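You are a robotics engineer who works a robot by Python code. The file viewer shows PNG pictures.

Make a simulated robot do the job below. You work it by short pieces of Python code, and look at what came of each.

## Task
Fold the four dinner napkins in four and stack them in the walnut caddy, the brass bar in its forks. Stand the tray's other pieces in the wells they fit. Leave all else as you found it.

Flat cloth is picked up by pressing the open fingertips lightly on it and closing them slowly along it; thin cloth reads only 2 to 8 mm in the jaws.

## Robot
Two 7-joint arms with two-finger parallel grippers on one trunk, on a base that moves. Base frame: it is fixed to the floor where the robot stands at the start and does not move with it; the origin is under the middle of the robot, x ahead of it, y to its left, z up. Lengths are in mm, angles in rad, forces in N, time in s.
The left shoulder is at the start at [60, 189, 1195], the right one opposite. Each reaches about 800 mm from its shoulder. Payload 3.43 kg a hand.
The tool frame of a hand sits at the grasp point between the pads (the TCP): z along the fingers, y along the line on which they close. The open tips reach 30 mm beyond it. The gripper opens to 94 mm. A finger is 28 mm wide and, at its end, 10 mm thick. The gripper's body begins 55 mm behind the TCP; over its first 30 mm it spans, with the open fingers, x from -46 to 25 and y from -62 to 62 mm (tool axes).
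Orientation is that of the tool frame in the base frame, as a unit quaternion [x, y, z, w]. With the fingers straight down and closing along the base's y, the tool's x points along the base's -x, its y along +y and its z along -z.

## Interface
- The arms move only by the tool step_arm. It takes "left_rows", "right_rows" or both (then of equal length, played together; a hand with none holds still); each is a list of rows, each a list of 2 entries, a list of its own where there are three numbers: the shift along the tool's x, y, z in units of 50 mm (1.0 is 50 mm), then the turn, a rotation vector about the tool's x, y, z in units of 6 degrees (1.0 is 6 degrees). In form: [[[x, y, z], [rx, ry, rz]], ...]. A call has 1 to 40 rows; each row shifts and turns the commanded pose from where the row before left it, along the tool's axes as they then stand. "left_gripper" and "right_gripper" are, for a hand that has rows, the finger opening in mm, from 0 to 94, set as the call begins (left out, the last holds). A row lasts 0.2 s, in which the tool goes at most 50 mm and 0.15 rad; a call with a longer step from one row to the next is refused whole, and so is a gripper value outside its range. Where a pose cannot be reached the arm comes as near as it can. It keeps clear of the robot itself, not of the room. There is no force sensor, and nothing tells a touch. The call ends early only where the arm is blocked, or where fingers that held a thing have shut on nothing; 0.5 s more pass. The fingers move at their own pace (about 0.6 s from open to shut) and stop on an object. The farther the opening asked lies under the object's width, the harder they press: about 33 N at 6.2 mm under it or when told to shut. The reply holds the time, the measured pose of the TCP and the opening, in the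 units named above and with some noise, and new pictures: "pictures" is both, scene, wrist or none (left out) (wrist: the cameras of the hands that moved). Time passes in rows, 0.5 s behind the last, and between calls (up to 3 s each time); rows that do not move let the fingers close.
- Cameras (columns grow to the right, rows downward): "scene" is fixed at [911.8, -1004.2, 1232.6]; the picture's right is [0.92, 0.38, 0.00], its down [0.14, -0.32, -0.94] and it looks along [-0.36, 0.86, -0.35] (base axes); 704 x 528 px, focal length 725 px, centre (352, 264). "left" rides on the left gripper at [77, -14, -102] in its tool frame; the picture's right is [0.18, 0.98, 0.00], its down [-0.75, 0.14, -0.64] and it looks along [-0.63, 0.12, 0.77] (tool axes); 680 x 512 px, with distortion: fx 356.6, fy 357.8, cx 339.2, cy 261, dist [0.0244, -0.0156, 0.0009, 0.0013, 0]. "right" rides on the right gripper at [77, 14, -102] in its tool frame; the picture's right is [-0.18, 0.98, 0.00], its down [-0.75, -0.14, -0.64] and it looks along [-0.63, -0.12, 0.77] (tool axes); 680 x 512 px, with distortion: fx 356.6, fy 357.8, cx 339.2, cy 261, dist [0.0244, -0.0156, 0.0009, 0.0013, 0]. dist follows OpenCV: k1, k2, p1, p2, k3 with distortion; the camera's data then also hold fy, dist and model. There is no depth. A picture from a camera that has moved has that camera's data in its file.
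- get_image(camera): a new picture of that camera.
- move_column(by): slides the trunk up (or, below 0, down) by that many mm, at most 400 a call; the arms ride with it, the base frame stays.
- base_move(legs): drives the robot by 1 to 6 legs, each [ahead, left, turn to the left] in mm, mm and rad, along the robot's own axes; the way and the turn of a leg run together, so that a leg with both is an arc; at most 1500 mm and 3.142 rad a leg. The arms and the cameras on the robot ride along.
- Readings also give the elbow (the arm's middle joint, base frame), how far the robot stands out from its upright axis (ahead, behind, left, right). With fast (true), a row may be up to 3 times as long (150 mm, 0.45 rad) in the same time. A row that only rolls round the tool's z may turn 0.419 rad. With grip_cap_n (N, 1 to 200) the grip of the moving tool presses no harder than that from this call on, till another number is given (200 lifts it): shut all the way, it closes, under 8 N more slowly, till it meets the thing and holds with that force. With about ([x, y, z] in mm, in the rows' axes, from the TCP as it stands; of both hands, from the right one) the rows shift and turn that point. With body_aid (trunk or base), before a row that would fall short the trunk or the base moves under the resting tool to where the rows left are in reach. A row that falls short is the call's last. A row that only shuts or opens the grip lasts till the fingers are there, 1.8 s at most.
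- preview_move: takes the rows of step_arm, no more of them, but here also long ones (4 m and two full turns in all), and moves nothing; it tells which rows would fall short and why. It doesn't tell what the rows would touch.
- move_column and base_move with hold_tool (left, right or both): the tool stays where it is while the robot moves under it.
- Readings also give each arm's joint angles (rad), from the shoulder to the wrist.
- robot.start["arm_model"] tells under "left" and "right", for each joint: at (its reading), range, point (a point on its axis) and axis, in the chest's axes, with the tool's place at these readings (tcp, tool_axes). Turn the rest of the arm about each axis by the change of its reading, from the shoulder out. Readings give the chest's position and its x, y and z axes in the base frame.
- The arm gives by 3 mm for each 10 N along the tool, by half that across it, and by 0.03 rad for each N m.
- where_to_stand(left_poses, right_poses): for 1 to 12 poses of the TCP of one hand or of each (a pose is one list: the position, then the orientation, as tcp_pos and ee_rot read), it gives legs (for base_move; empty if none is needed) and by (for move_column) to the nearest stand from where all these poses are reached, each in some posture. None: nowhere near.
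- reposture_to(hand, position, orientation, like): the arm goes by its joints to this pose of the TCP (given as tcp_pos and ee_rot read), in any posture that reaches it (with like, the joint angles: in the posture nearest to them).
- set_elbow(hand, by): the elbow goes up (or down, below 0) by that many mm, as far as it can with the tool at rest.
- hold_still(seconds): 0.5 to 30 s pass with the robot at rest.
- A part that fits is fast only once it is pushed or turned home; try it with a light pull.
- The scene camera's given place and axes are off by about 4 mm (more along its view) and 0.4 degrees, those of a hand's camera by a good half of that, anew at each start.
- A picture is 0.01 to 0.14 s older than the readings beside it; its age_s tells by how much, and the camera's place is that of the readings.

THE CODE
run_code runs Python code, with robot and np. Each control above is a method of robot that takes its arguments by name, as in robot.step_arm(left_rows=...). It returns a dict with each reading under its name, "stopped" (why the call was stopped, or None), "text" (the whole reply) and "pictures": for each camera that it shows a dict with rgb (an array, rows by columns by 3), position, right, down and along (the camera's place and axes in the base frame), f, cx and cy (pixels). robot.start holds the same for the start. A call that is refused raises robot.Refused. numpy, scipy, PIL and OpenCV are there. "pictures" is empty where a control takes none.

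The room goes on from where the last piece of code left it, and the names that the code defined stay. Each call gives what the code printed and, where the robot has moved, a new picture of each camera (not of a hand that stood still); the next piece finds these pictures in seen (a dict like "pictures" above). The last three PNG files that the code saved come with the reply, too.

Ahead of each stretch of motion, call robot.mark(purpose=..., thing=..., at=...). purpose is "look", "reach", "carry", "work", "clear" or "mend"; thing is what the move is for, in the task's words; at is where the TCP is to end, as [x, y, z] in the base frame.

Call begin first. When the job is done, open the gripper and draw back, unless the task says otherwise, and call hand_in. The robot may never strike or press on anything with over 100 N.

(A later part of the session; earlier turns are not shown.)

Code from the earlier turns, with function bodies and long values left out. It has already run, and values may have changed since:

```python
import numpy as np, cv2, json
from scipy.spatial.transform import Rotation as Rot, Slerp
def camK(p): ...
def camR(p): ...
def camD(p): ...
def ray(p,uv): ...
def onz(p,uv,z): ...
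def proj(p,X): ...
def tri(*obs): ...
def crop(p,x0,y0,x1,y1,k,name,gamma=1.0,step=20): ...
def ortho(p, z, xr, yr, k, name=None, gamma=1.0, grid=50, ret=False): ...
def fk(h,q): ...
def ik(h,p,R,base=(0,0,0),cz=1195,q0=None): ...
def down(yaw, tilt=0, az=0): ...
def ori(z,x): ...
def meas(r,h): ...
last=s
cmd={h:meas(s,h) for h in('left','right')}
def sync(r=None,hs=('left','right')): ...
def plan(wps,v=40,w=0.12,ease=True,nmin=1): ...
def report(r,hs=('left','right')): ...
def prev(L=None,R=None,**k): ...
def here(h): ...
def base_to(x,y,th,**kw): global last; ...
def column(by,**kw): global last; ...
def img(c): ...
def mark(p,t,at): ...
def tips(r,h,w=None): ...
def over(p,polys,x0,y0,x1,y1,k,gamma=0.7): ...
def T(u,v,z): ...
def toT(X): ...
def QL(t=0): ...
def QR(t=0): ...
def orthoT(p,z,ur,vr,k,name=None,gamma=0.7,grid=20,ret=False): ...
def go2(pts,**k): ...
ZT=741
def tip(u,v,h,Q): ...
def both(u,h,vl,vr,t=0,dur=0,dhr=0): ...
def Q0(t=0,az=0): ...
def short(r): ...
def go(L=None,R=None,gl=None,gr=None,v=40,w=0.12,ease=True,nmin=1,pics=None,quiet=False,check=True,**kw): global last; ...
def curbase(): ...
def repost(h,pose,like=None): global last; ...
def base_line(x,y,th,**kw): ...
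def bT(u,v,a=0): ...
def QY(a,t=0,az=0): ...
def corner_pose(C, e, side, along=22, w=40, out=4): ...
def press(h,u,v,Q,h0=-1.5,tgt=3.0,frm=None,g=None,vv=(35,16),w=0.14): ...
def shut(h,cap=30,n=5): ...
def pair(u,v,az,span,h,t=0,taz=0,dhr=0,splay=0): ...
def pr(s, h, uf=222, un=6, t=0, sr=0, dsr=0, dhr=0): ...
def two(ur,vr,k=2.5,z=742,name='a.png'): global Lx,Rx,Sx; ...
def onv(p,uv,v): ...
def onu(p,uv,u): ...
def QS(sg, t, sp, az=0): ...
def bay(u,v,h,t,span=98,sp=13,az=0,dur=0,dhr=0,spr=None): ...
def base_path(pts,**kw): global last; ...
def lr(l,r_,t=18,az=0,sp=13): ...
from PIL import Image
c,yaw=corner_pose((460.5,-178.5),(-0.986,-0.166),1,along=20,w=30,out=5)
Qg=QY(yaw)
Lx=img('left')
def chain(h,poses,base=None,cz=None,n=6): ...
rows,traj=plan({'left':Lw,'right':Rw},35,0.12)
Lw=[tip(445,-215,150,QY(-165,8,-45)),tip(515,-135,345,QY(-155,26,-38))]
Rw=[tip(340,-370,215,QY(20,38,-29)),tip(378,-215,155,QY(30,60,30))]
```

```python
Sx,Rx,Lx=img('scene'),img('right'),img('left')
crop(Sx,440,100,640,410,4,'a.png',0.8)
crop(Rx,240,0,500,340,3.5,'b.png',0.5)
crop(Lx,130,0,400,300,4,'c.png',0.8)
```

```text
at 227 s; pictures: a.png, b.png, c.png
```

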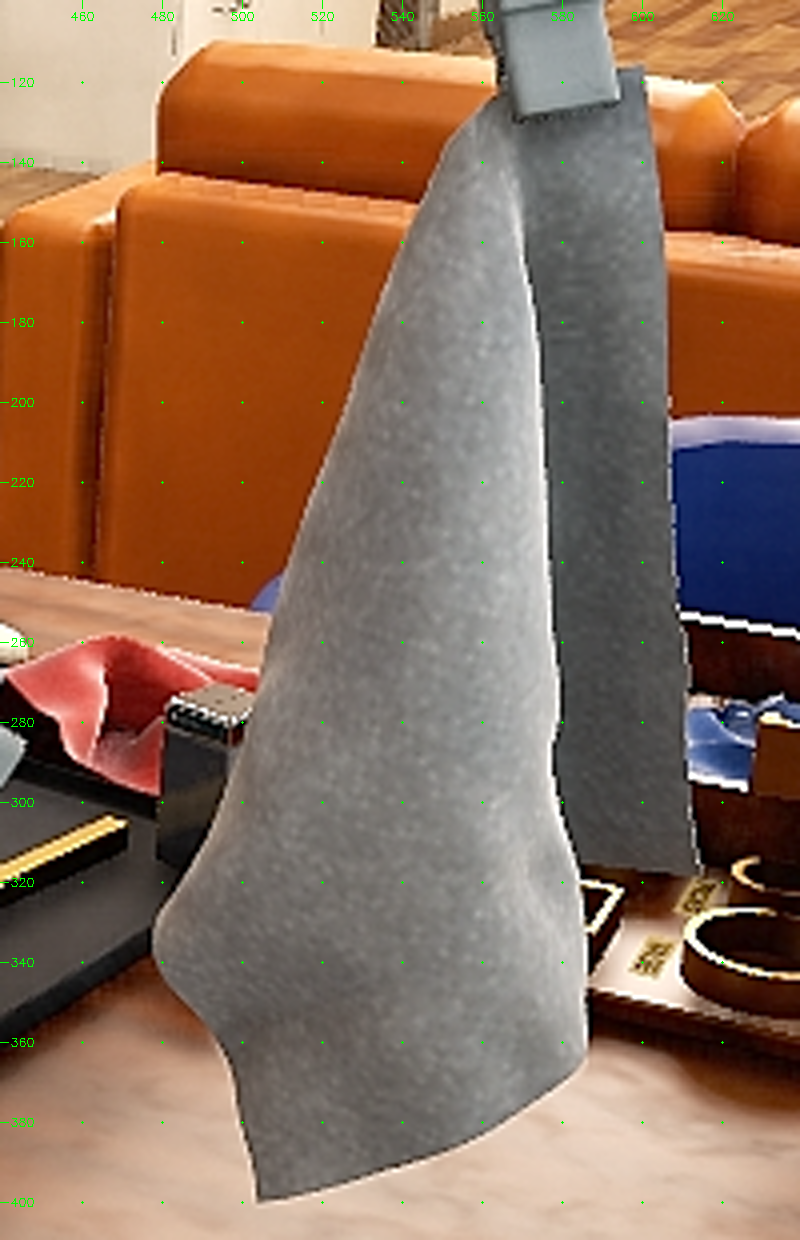

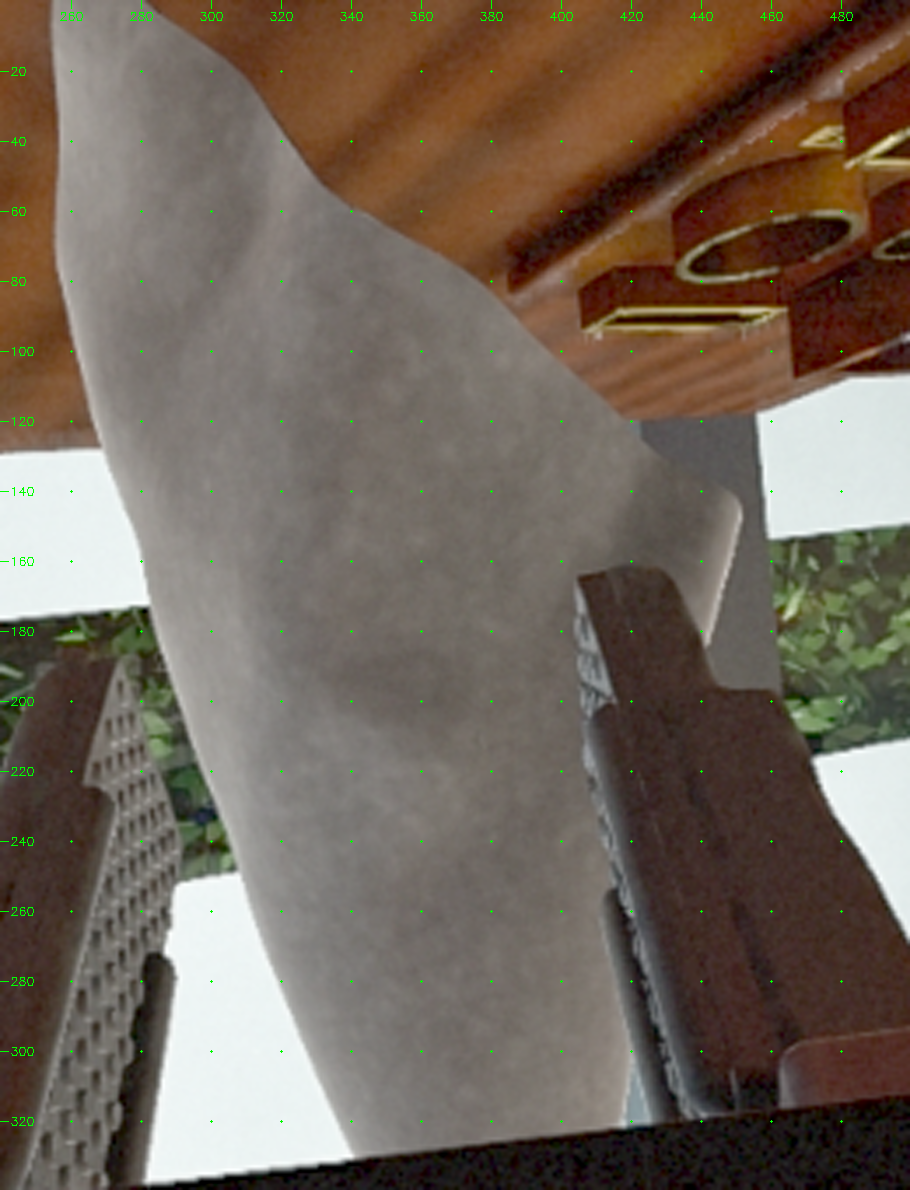

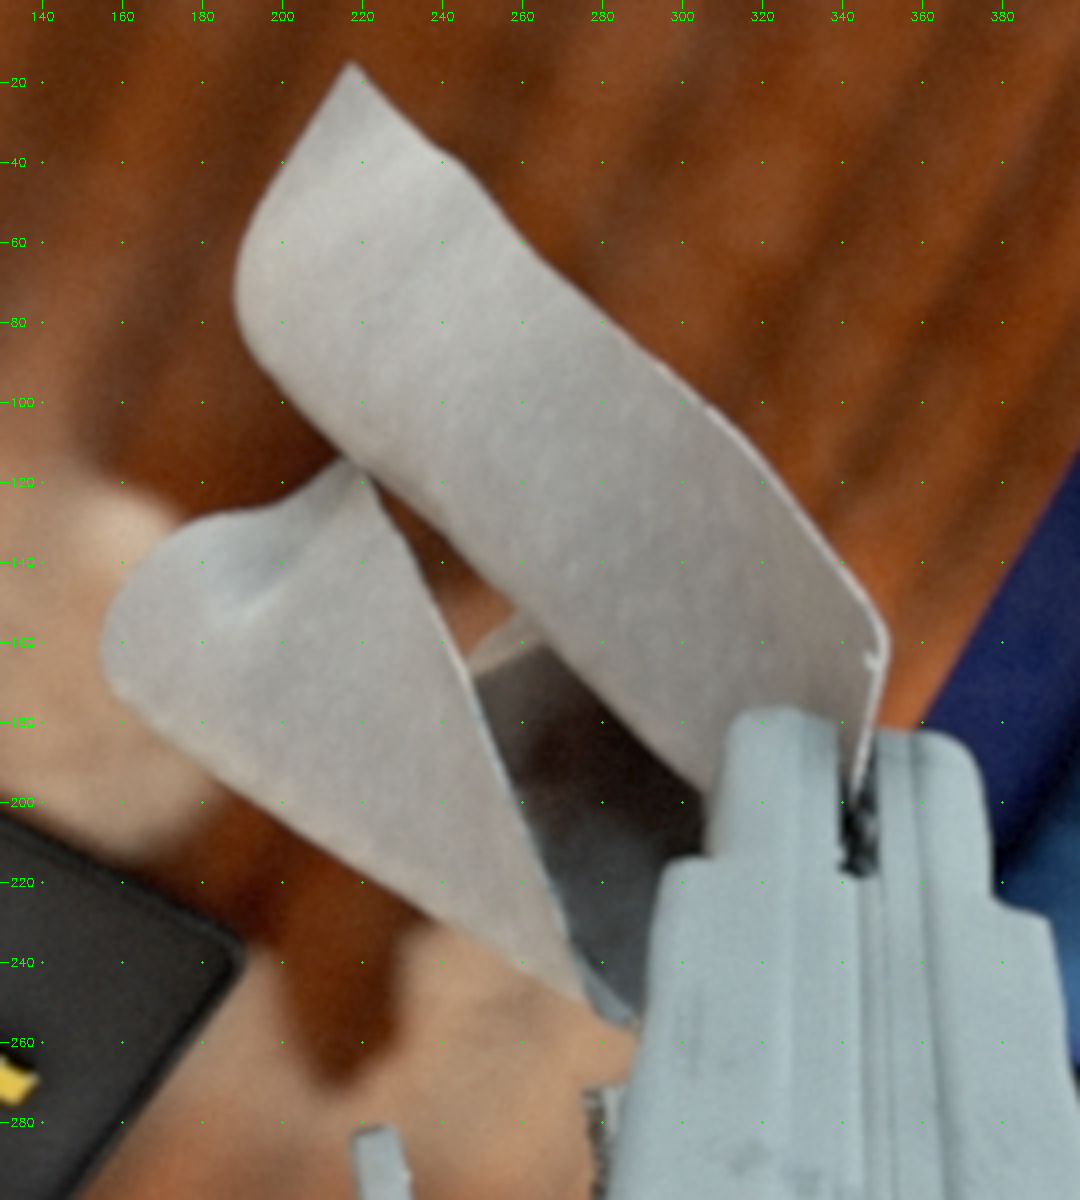

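```python
def tT(X): x=toT(X); return np.round([x[0],x[1],x[2]-ZT],1)
def tri2(*a):
    r=tri(*a); 
    return r
print(tri((Sx,(614,318)),(Lx,(217.3,15))))
A=cmd['left'][0]+cmd['left'][1].apply([0,0,30]); print('tips',tT(A))
def onsphere(p,uv,C,R):
    o=np.array(p['position']); d=np.array(ray(p,*uv) if ray.__code__.co_argcount==3 else ray(p,uv)); 
    if d.ndim>1: d=d[-1]
    d=d/np.linalg.norm(d); b=d@(o-C); c=(o-C)@(o-C)-R*R; disc=b*b-c
    return [o+d*(-b+s*np.sqrt(max(disc,0))) for s in(-1,1)]
for uv in[(217,114),(155,162),(180,128),(188,72),(217.3,15),(275,250)]:
    print(uv,tT(onsphere(Lx,uv,A,255)[1]))
for uv in[(451,143),(420,125),(330,52)]:
    print(uv,[tT(x) for x in onsphere(Rx,uv,A,258)])
S2_,R2_,L2_=img('scene'),img('right'),img('left')
print(np.abs(S2_['rgb'].astype(int)-Sx['rgb'])[100:410,440:640].mean())
```

```text
(array([ 901. , -111.5,  848.5]), [4.3, 4.3])
tips [ 515. -135.  345.]
(217, 114) [ 504.3 -126.5   90.4]
(155, 162) [439.9 -92.9 105. ]
(180, 128) [ 476.8 -101.8   95.1]
(188, 72) [524.  -90.4  94.1]
(217.3, 15) [576.1 -93.3 101. ]
(275, 250) [ 408.6 -229.2  133.3]
(451, 143) [array([ 365.8, -165.5,  136.8]), array([527.1, -17.8, 115.5])]
(420, 125) [array([ 385. , -165.7,  124.3]), array([517.1, -61. ,  97.9])]
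(330, 52) [array([ 427.1, -186.5,   74.3]), array([ 427.1, -186.5,   74.3])]
3.929666666666667
at 229 s; pictures: none, as the robot has not moved
```

```python
mark('carry','grey napkin',T(75,-436,ZT+372))
base_path([bT(-300,-50,-45)])
print(last['left_joint angles'],last['right_joint angles'],last['chest position'])
```

```text
base [-296.8  -42.6] -45.1 None L [  65.9 -420.6 1114.1] R [-114.3 -434.5  911.4]
[-0.396, 0.25, 0.396, 1.459, -0.007, 0.581, -2.035] [0.344, 0.443, 0.934, 1.869, -1.084, -1.096, -0.106] [44.6, 55.5, 1146.6]
at 231 s; pictures: scene, right, left
```

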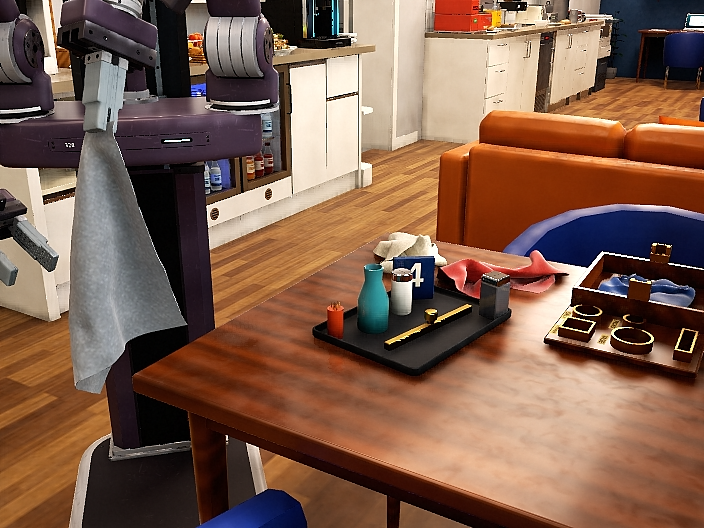

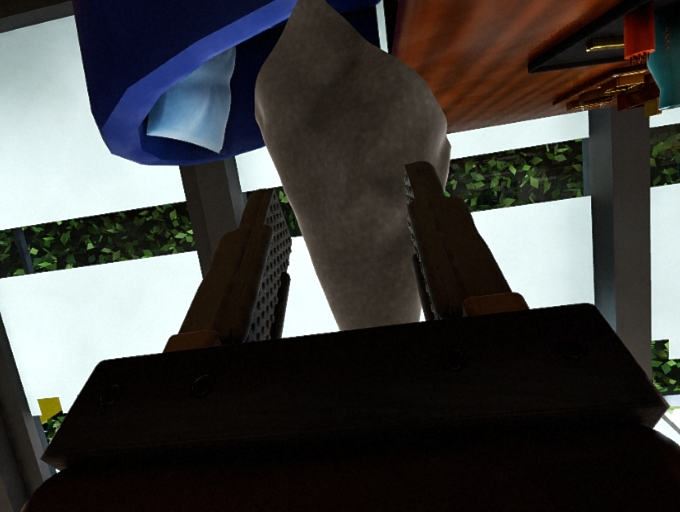

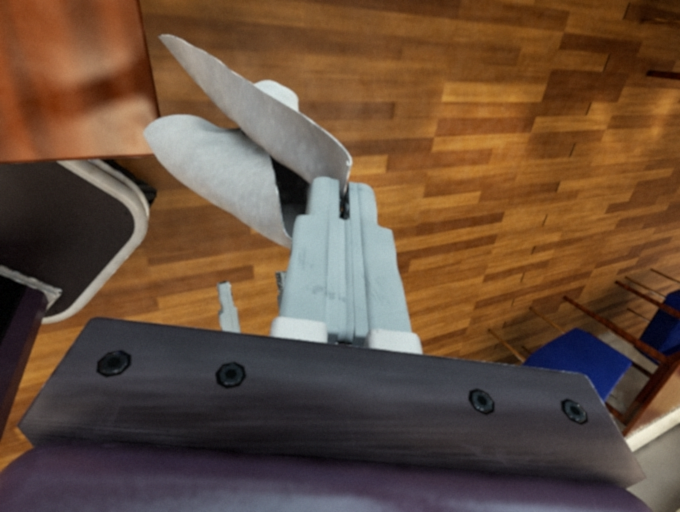

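```python
for beta,t in[(-10,65),(-20,70),(-30,70),(-20,80),(-35,80)]:
    Lw=[tip(150,-420,365,QY(beta-180,t,beta))]
    print(beta,t); chain('left',Lw,n=12)
    rows,traj=plan({'left':Lw},35,0.10); print(robot.preview_move(left_rows=rows['left'])['text'][:300])
```

```text
-10 65
left 18.9 [-0.6, 0.73, -0.21, 1.87, -1.5, 0.93, -0.86]
every row is in reach
-20 70
left 4.6 [-0.61, -0.02, 1.29, 0.94, -1.57, 0.93, -1.03]
every row is in reach
-30 70
left 0.0 [-0.56, -0.04, 1.13, 1.25, -1.85, 0.8, -0.83]
every row is in reach
-20 80
left 21.7 [-0.6, -0.14, 1.63, 0.68, -1.73, 0.93, -0.98]
left hand would fall short: row 13 (row 13: joint 6 at its end (1 is at the shoulder); short by 3.0 mm and 0.105 rad; another posture of the arm reaches the last pose; with body_aid the robot looks for a place from which the rows are in reach)
-35 80
left 0.0 [-0.54, -0.16, 1.42, 1.13, -2.14, 0.88, -0.63]
every row is in reach
at 236 s; pictures: scene
```

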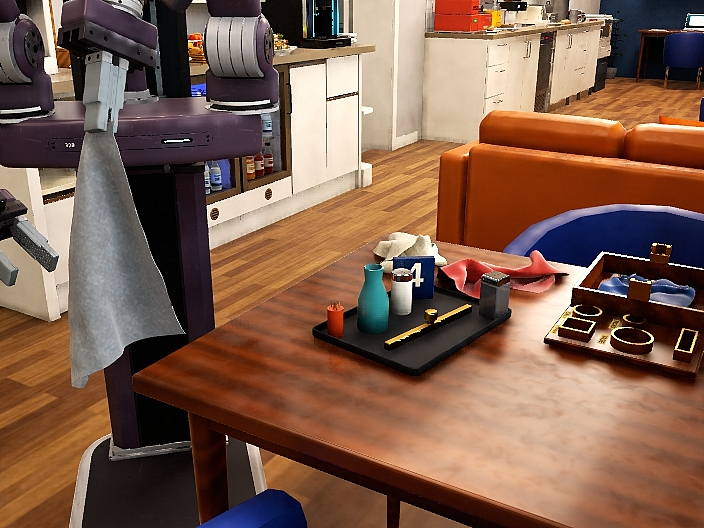

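```python
Lw=[tip(140,-420,360,QY(-32-180,72,-32))]
mark('work','grey napkin',Lw[-1][0])
r=go(L=Lw,v=35,w=0.10)
```

```text
left pos [ 408.1 -358.1 1110. ] err [ 0.7 -0.2 -0.3] aerr 0.003 grip 2.2 q [-0.571, -0.054, 1.127, 1.332, -1.963, 0.833, -0.714]
at 239 s; pictures: scene, left
```

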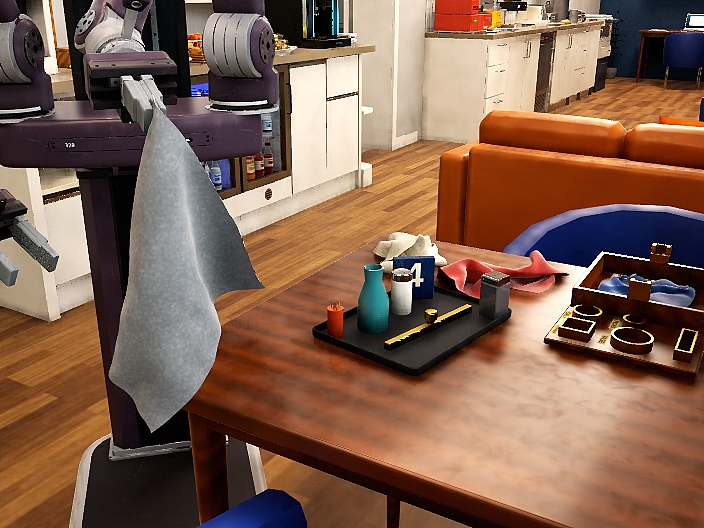

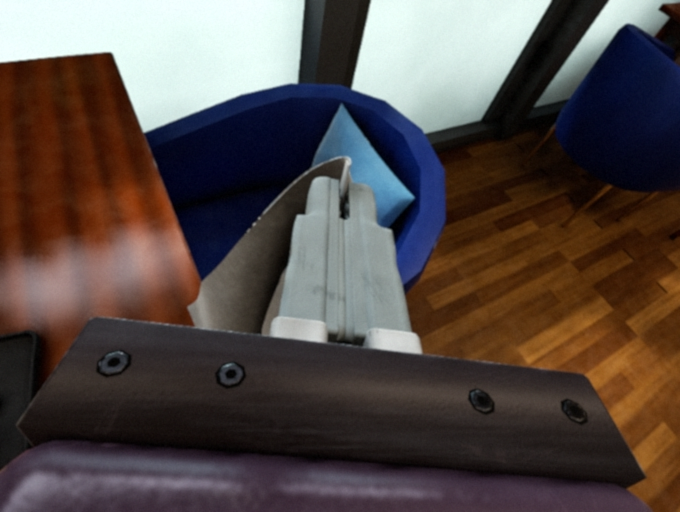

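```python
Sx,Rx,Lx=img('scene'),img('right'),img('left')
crop(Sx,20,60,280,420,3,'a.png',0.8)
crop(Rx,200,0,500,340,3,'b.png',0.5)
Image.fromarray(Lx['rgb']).save('c.png')
```

```text
at 241 s; pictures: a.png, b.png, c.png
```

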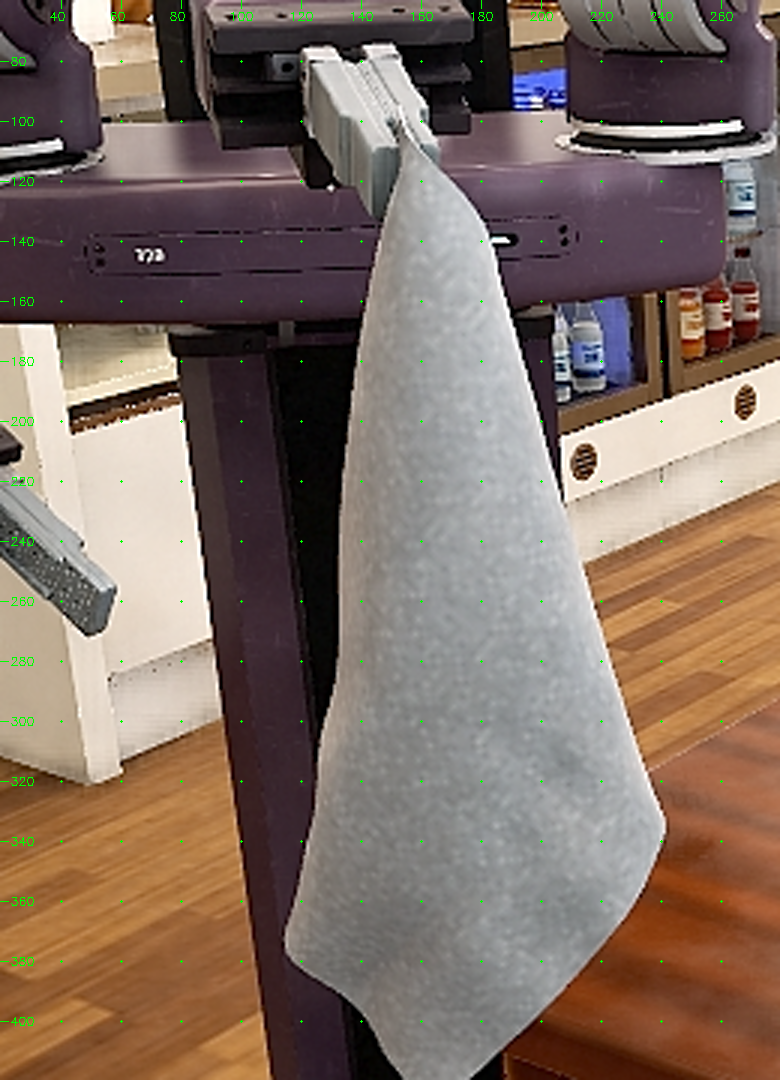

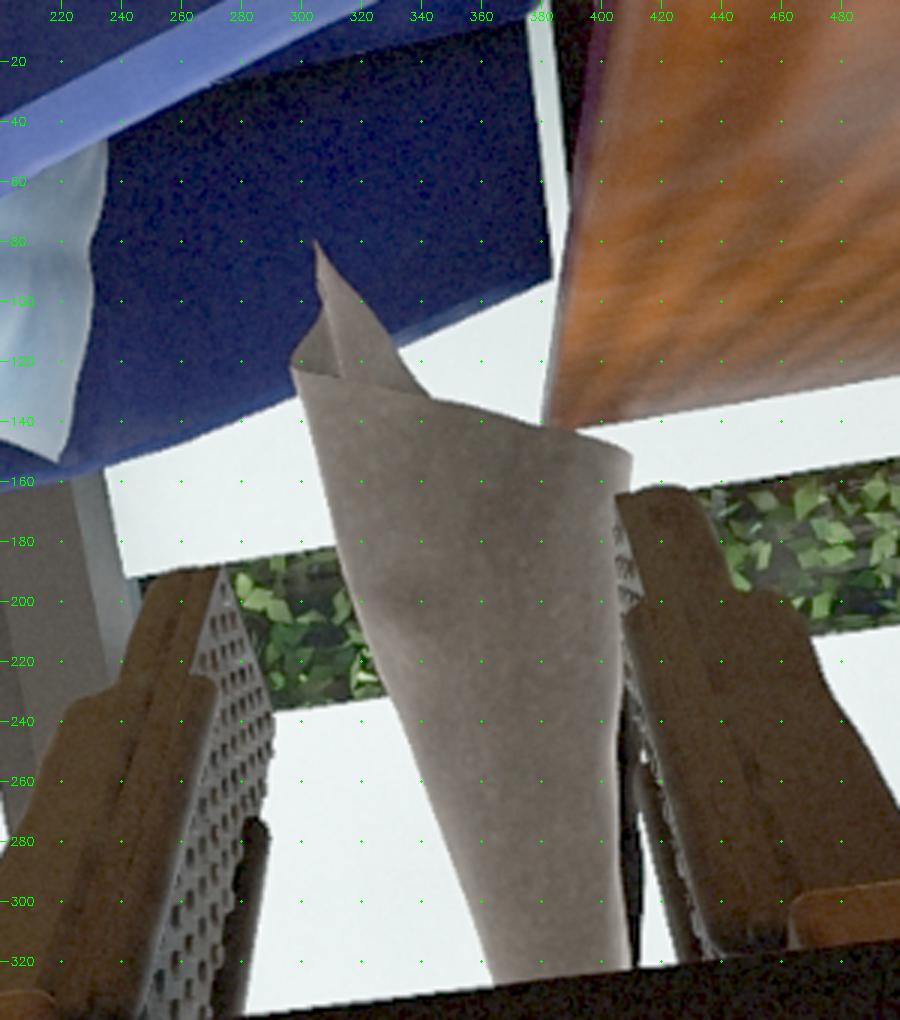

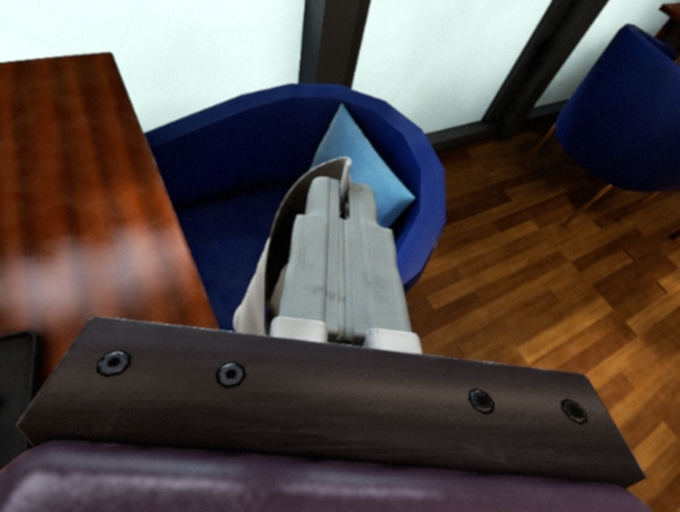

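```python
fr=[]
for i in range(4):
    Sx,Rx,Lx=img('scene'),img('right'),img('left'); fr.append((Sx,Rx,Lx))
Image.fromarray(np.hstack([f[0]['rgb'][60:450,60:300] for f in fr])).resize((1920,780),Image.BICUBIC).save('a.png')
Image.fromarray((255*(np.hstack([f[1]['rgb'][40:340,240:480] for f in fr])/255.)**0.5).astype(np.uint8)).resize((1920,600),Image.BICUBIC).save('b.png')
Image.fromarray(np.hstack([f[2]['rgb'][120:360,160:400] for f in fr])).resize((1920,480),Image.BICUBIC).save('c.png')
```

```text
at 242 s; pictures: a.png, b.png, c.png
```

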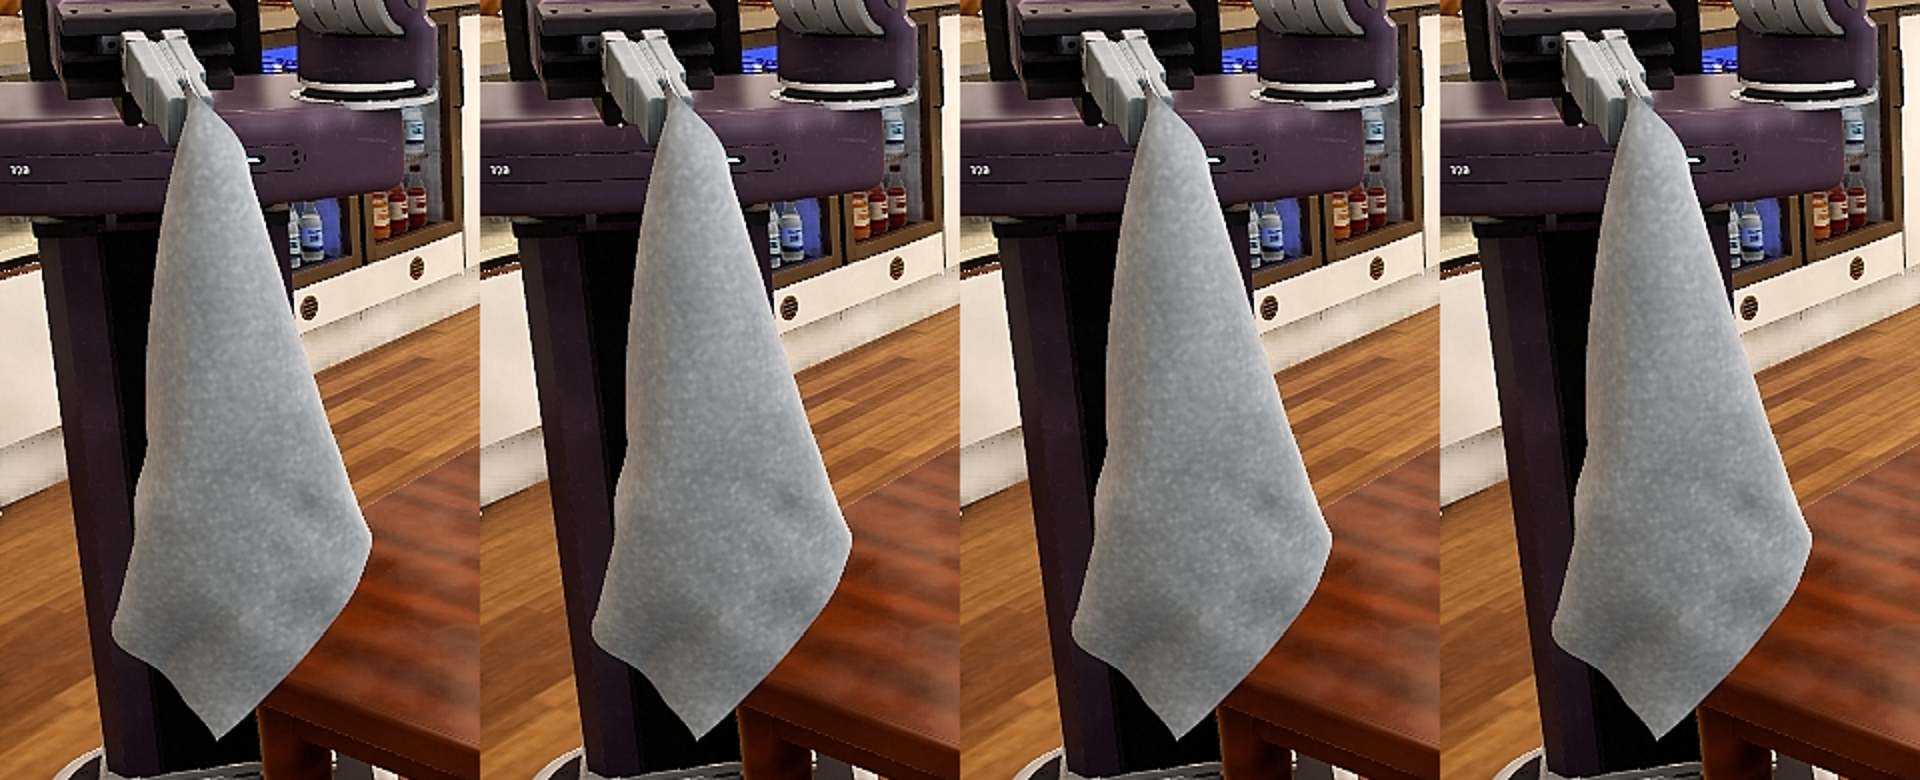

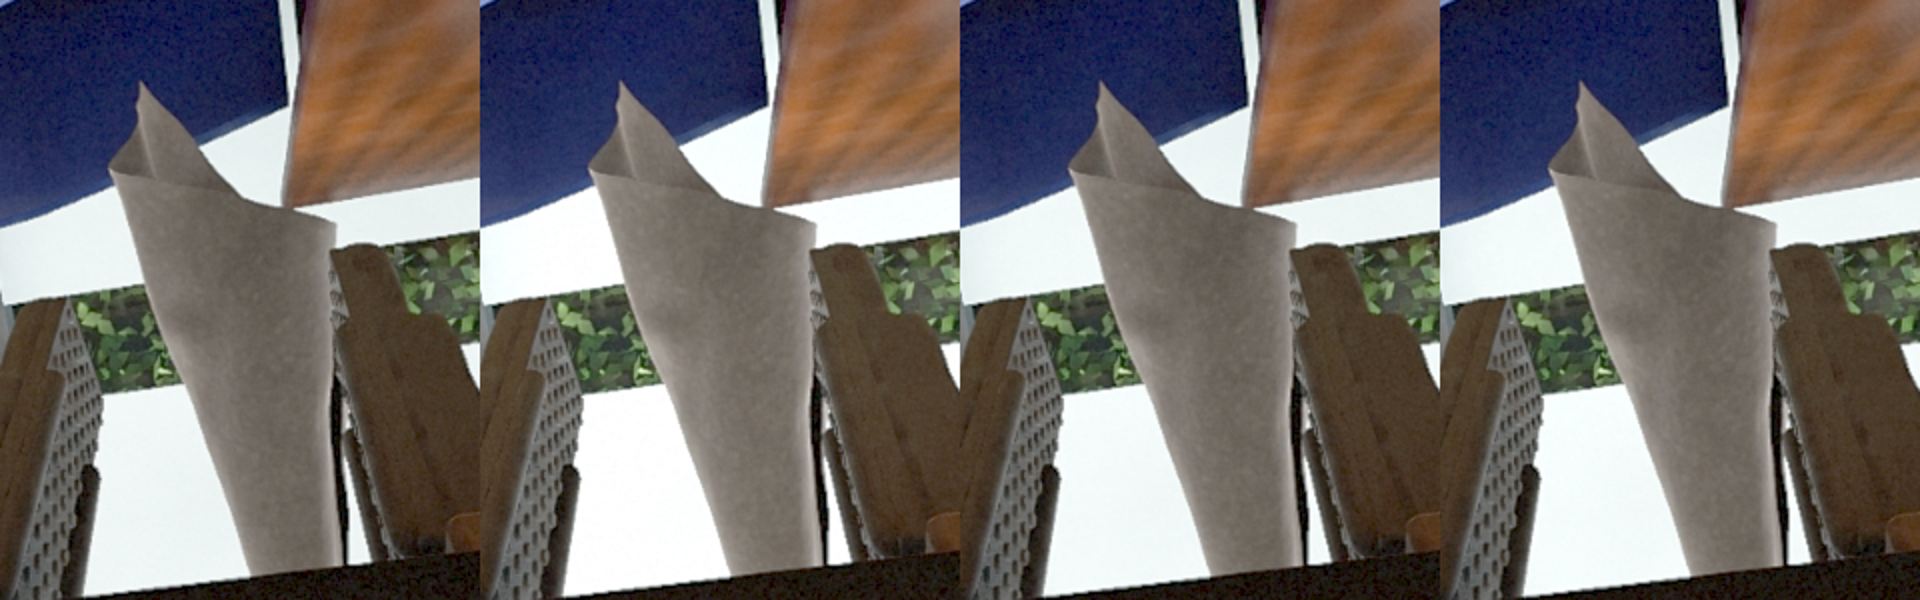

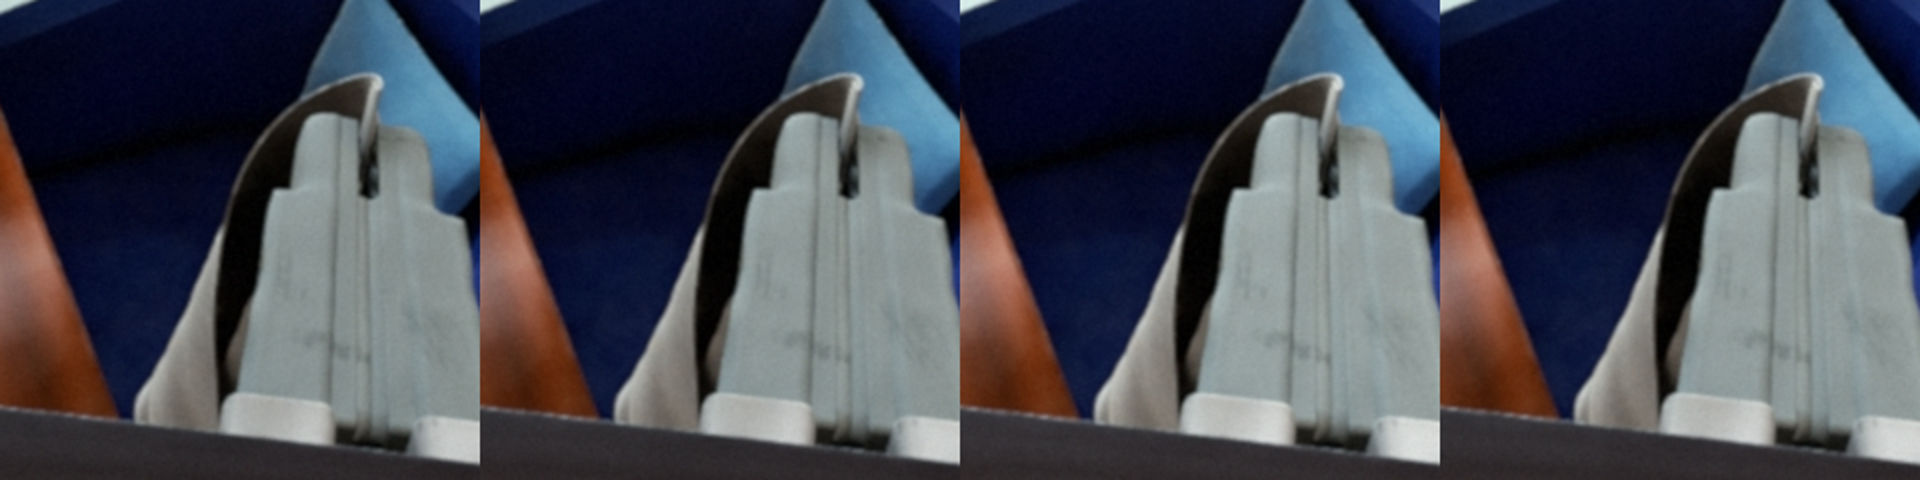

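```python
Sx,Rx,Lx=fr[-1]
A=cmd['left'][0]+cmd['left'][1].apply([0,0,30]); print('tips',tT(A))
X,e=tri((Sx,(169,430)),(Rx,(310,80))); print('Gc',tT(X),e,np.linalg.norm(X-A))
X,e=tri((Sx,(117,379)),(Rx,(294,125))); print('fold',tT(X),e,np.linalg.norm(X-A))
for uv,Rr in[((320,131),285),((350,136),275),((380,143),268),((408,151),262),((408,151),250)]:
    print(uv,[tT(x) for x in onsphere(Rx,uv,A,Rr)])
for uv,Rr in[((246,328),275),((235,358),295),((205,393),320)]:
    print(uv,[tT(x) for x in onsphere(Sx,uv,A,Rr)])
print(tT(Rx['position']),tT(Lx['position']))
crop(Rx,280,60,440,340,5,'a.png',0.45,10)
crop(Lx,210,140,370,340,5,'b.png',0.5,10)
```

```text
tips [ 140. -420.  360.]
Gc [ 164.4 -470.    23.1] [1.5, 1.5] 341.4725097903542
fold [ 103.7 -484.    78.1] [0.8, 0.8] 291.3419779081347
(320, 131) [array([  17.8, -450.7,  104.4]), array([ 151.4, -465.6,   78.9])]
(350, 136) [array([  26.2, -431. ,  109.9]), array([ 167.2, -435.8,   86.8])]
(380, 143) [array([  24. , -410.8,  118.6]), array([ 188.3, -404. ,   96.9])]
(408, 151) [array([  22.4, -392.6,  127.5]), array([ 201.4, -372.6,  109.7])]
(408, 151) [array([  67.3, -387.6,  123. ]), array([ 156.6, -377.6,  114.2])]
(246, 328) [array([ 345.4, -543.7,  225.3]), array([ 176.1, -339.5,   99.6])]
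(235, 358) [array([ 347.4, -562.5,  206. ]), array([ 180.6, -368.9,   72.3])]
(205, 393) [array([ 344.4, -598. ,  189.9]), array([ 167.3, -411.7,   41.3])]
[-239.5 -421.9  153.4] [  61.1 -353.   474.1]
at 242 s; pictures: a.png, b.png
```

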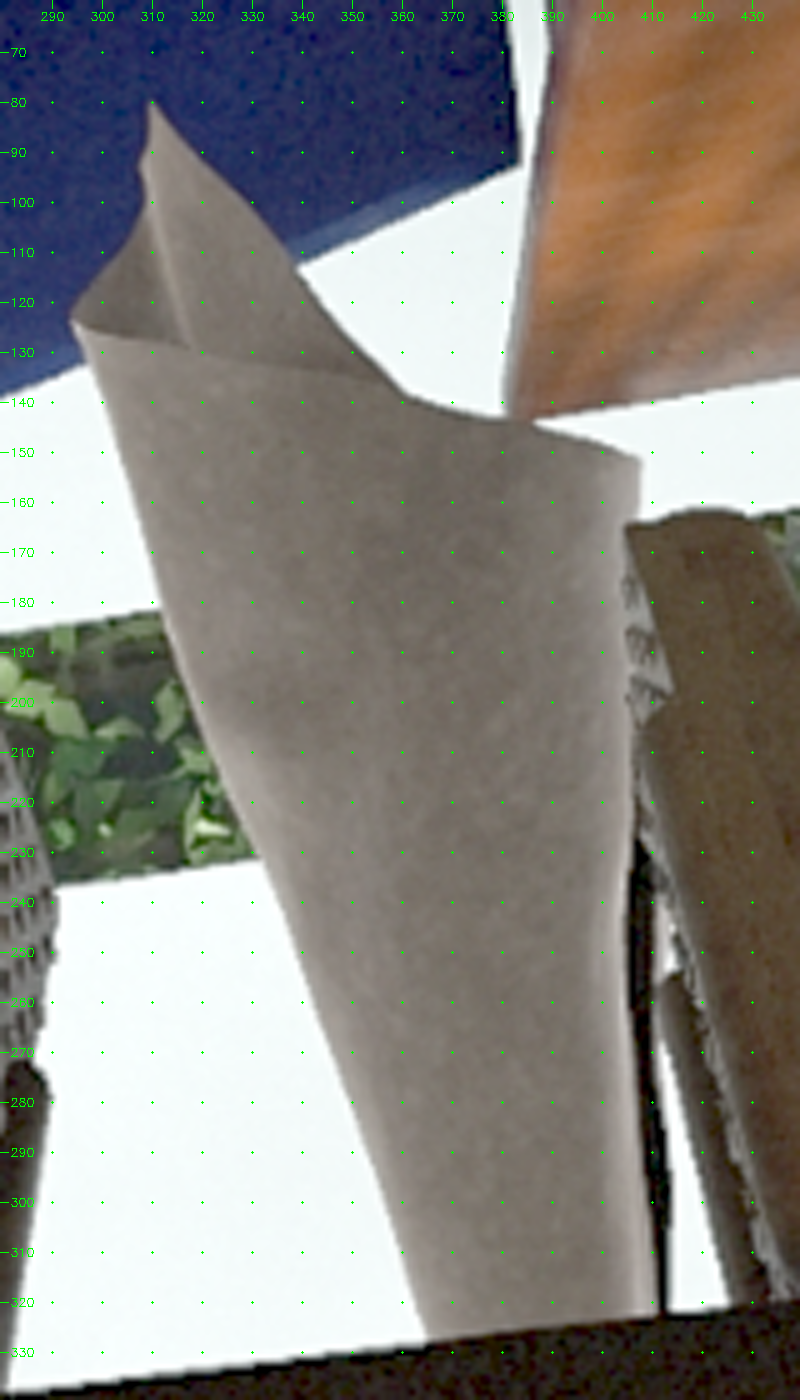

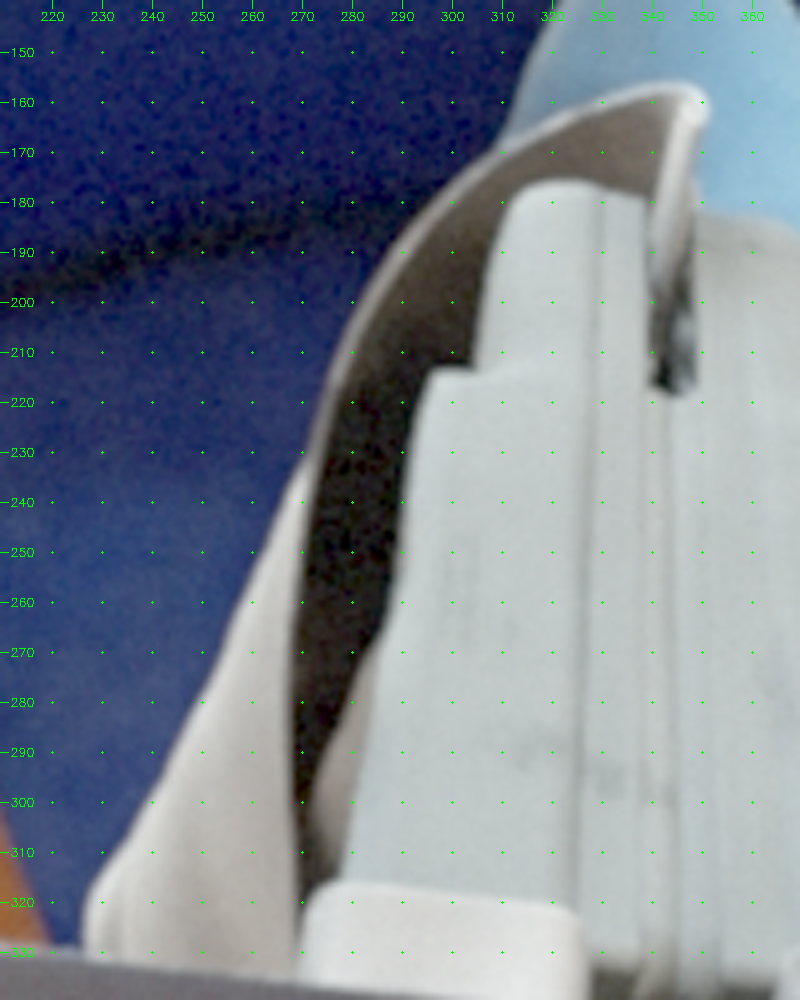

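```python
for uv in[(290,190),(274,215),(269,250),(268,290),(269,325),(227,322),(273,300)]:
    o,d=ray(Lx,uv); s=''
    for h in(330,280,220,160,110):
        X=o+d*(ZT+h-o[2])/d[2]; s+=' %s R%d r%s s%s |'%(tT(X)[:2].round(),np.linalg.norm(X-A),np.round(proj(Rx,X)).ravel(),np.round(proj(Sx,X)).ravel())
    print(uv,s)
o,d=ray(Sx,(246,328))
for t in range(740,900,20):
    X=o+d*t; print(tT(X),round(np.linalg.norm(X-A)),np.round(proj(Rx,X)).ravel(),np.round(proj(Lx,X)).ravel())
```

```text
(290, 190)  [ 178. -415.] R48 r[398. 340.] s[191. 156.] | [ 218. -437.] R112 r[374. 294.] s[210. 213.] | [ 266. -463.] R193 r[350. 247.] s[234. 285.] | [ 315. -488.] R274 r[329. 207.] s[260. 361.] | [ 355. -510.] R341 r[314. 178.] s[283. 429.] |
(274, 215)  [ 165. -401.] R43 r[411. 343.] s[191. 152.] | [ 201. -417.] R100 r[390. 296.] s[210. 206.] | [ 244. -437.] R175 r[368. 247.] s[233. 272.] | [ 288. -457.] R251 r[348. 204.] s[258. 342.] | [ 324. -474.] R314 r[334. 173.] s[279. 402.] |
(269, 250)  [ 147. -390.] R42 r[422. 348.] s[185. 149.] | [ 176. -403.] R89 r[403. 300.] s[201. 200.] | [ 212. -419.] R157 r[382. 248.] s[221. 261.] | [ 248. -434.] R227 r[363. 202.] s[241. 325.] | [ 277. -447.] R286 r[349. 167.] s[258. 379.] |
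(268, 290)  [ 128. -382.] R50 r[433. 355.] s[177. 146.] | [ 151. -392.] R85 r[415. 305.] s[190. 194.] | [ 178. -404.] R146 r[395. 250.] s[206. 252.] | [ 206. -416.] R210 r[377. 200.] s[222. 310.] | [ 229. -426.] R265 r[364. 161.] s[235. 359.] |
(269, 325)  [ 112. -376.] R60 r[441. 361.] s[171. 144.] | [ 130. -384.] R88 r[425. 310.] s[181. 190.] | [ 152. -393.] R142 r[406. 252.] s[194. 245.] | [ 173. -403.] R203 r[389. 199.] s[206. 300.] | [ 191. -411.] R255 r[376. 156.] s[217. 346.] |
(227, 322)  [ 121. -361.] R69 r[454. 356.] s[185. 142.] | [ 141. -364.] R97 r[442. 304.] s[201. 187.] | [ 166. -367.] R151 r[429. 247.] s[219. 241.] | [ 191. -370.] R212 r[416. 194.] s[237. 294.] | [ 212. -373.] R264 r[407. 152.] s[252. 337.] |
(273, 300)  [ 122. -382.] R51 r[434. 357.] s[174. 145.] | [ 143. -392.] R84 r[416. 307.] s[185. 193.] | [ 169. -404.] R143 r[396. 251.] s[199. 251.] | [ 194. -416.] R207 r[377. 200.] s[213. 308.] | [ 216. -426.] R261 r[363. 160.] s[225. 356.] |
[ 277.1 -461.3  174.6] 234 [346. 215.] [282. 213.]
[ 265.6 -447.4  166. ] 233 [355. 208.] [274. 230.]
[ 254.1 -433.5  157.5] 233 [363. 200.] [266. 247.]
[ 242.5 -419.6  148.9] 235 [373. 192.] [258. 264.]
[ 231.  -405.7  140.3] 238 [383. 183.] [249. 282.]
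[ 219.5 -391.8  131.8] 243 [393. 174.] [240. 300.]
[ 207.9 -377.8  123.2] 250 [404. 164.] [232. 318.]
[ 196.4 -363.9  114.6] 258 [417. 153.] [223. 337.]
at 242 s; pictures: none, as the robot has not moved
```

```python
Lw=[tip(115,-395,360,QY(-165,26,-52)),tip(85,-345,362,QY(-80,18,-58)),tip(70,-325,362,QY(0,14,-62))]
chain('left',Lw,n=8)
mark('work','grey napkin',Lw[-1][0])
r=go(L=Lw,v=35,w=0.14)
```

```text
left 0.0 [-0.34, 0.15, 0.5, 1.41, -0.16, 0.64, -1.65]
left 0.0 [-0.31, 0.02, 0.54, 1.49, -0.04, 0.77, -0.27]
left 0.0 [-0.31, -0.01, 0.54, 1.52, -0.01, 0.84, 1.1]
left pos [ 371.3 -265.  1132.3] err [0.8 0.7 0.2] aerr 0.002 grip 2.2 q [-0.298, 0.012, 0.466, 1.592, -0.002, 0.826, 1.093]
at 248 s; pictures: scene, left
```

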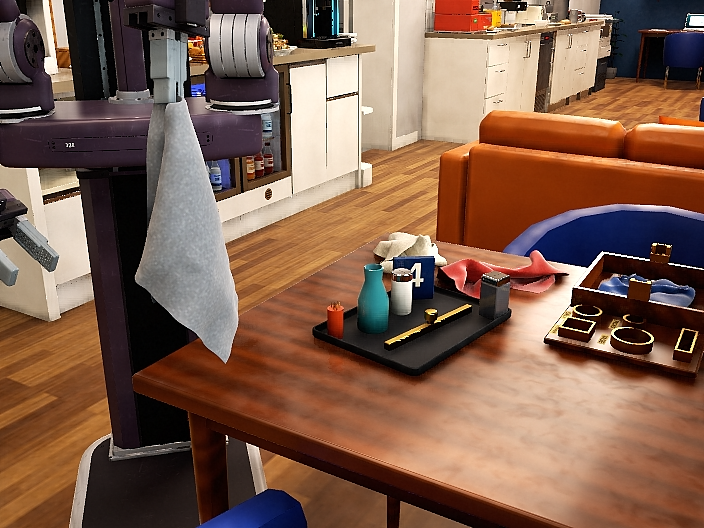

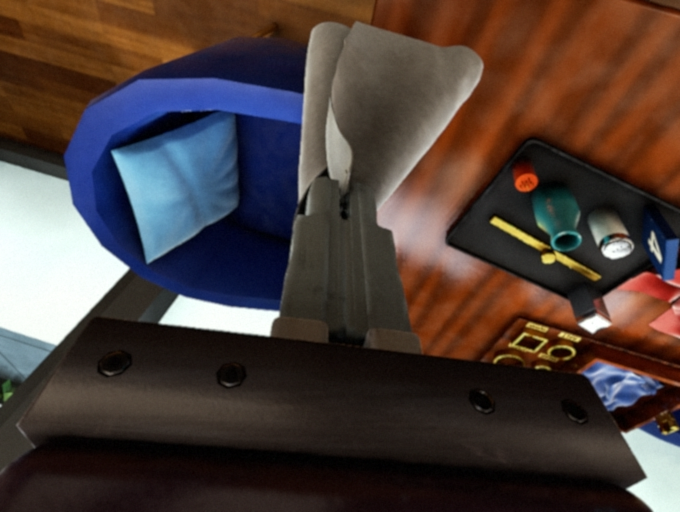

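```python
def shots():
    global Sx,Rx,Lx
    Sx,Rx,Lx=img('scene'),img('right'),img('left')
shots()
crop(Sx,0,60,300,440,3,'a.png',0.8)
crop(Rx,240,0,680,340,2.5,'b.png',0.5)
crop(Lx,100,0,560,340,2.5,'c.png',0.8)
```

```text
at 251 s; pictures: a.png, b.png, c.png
```

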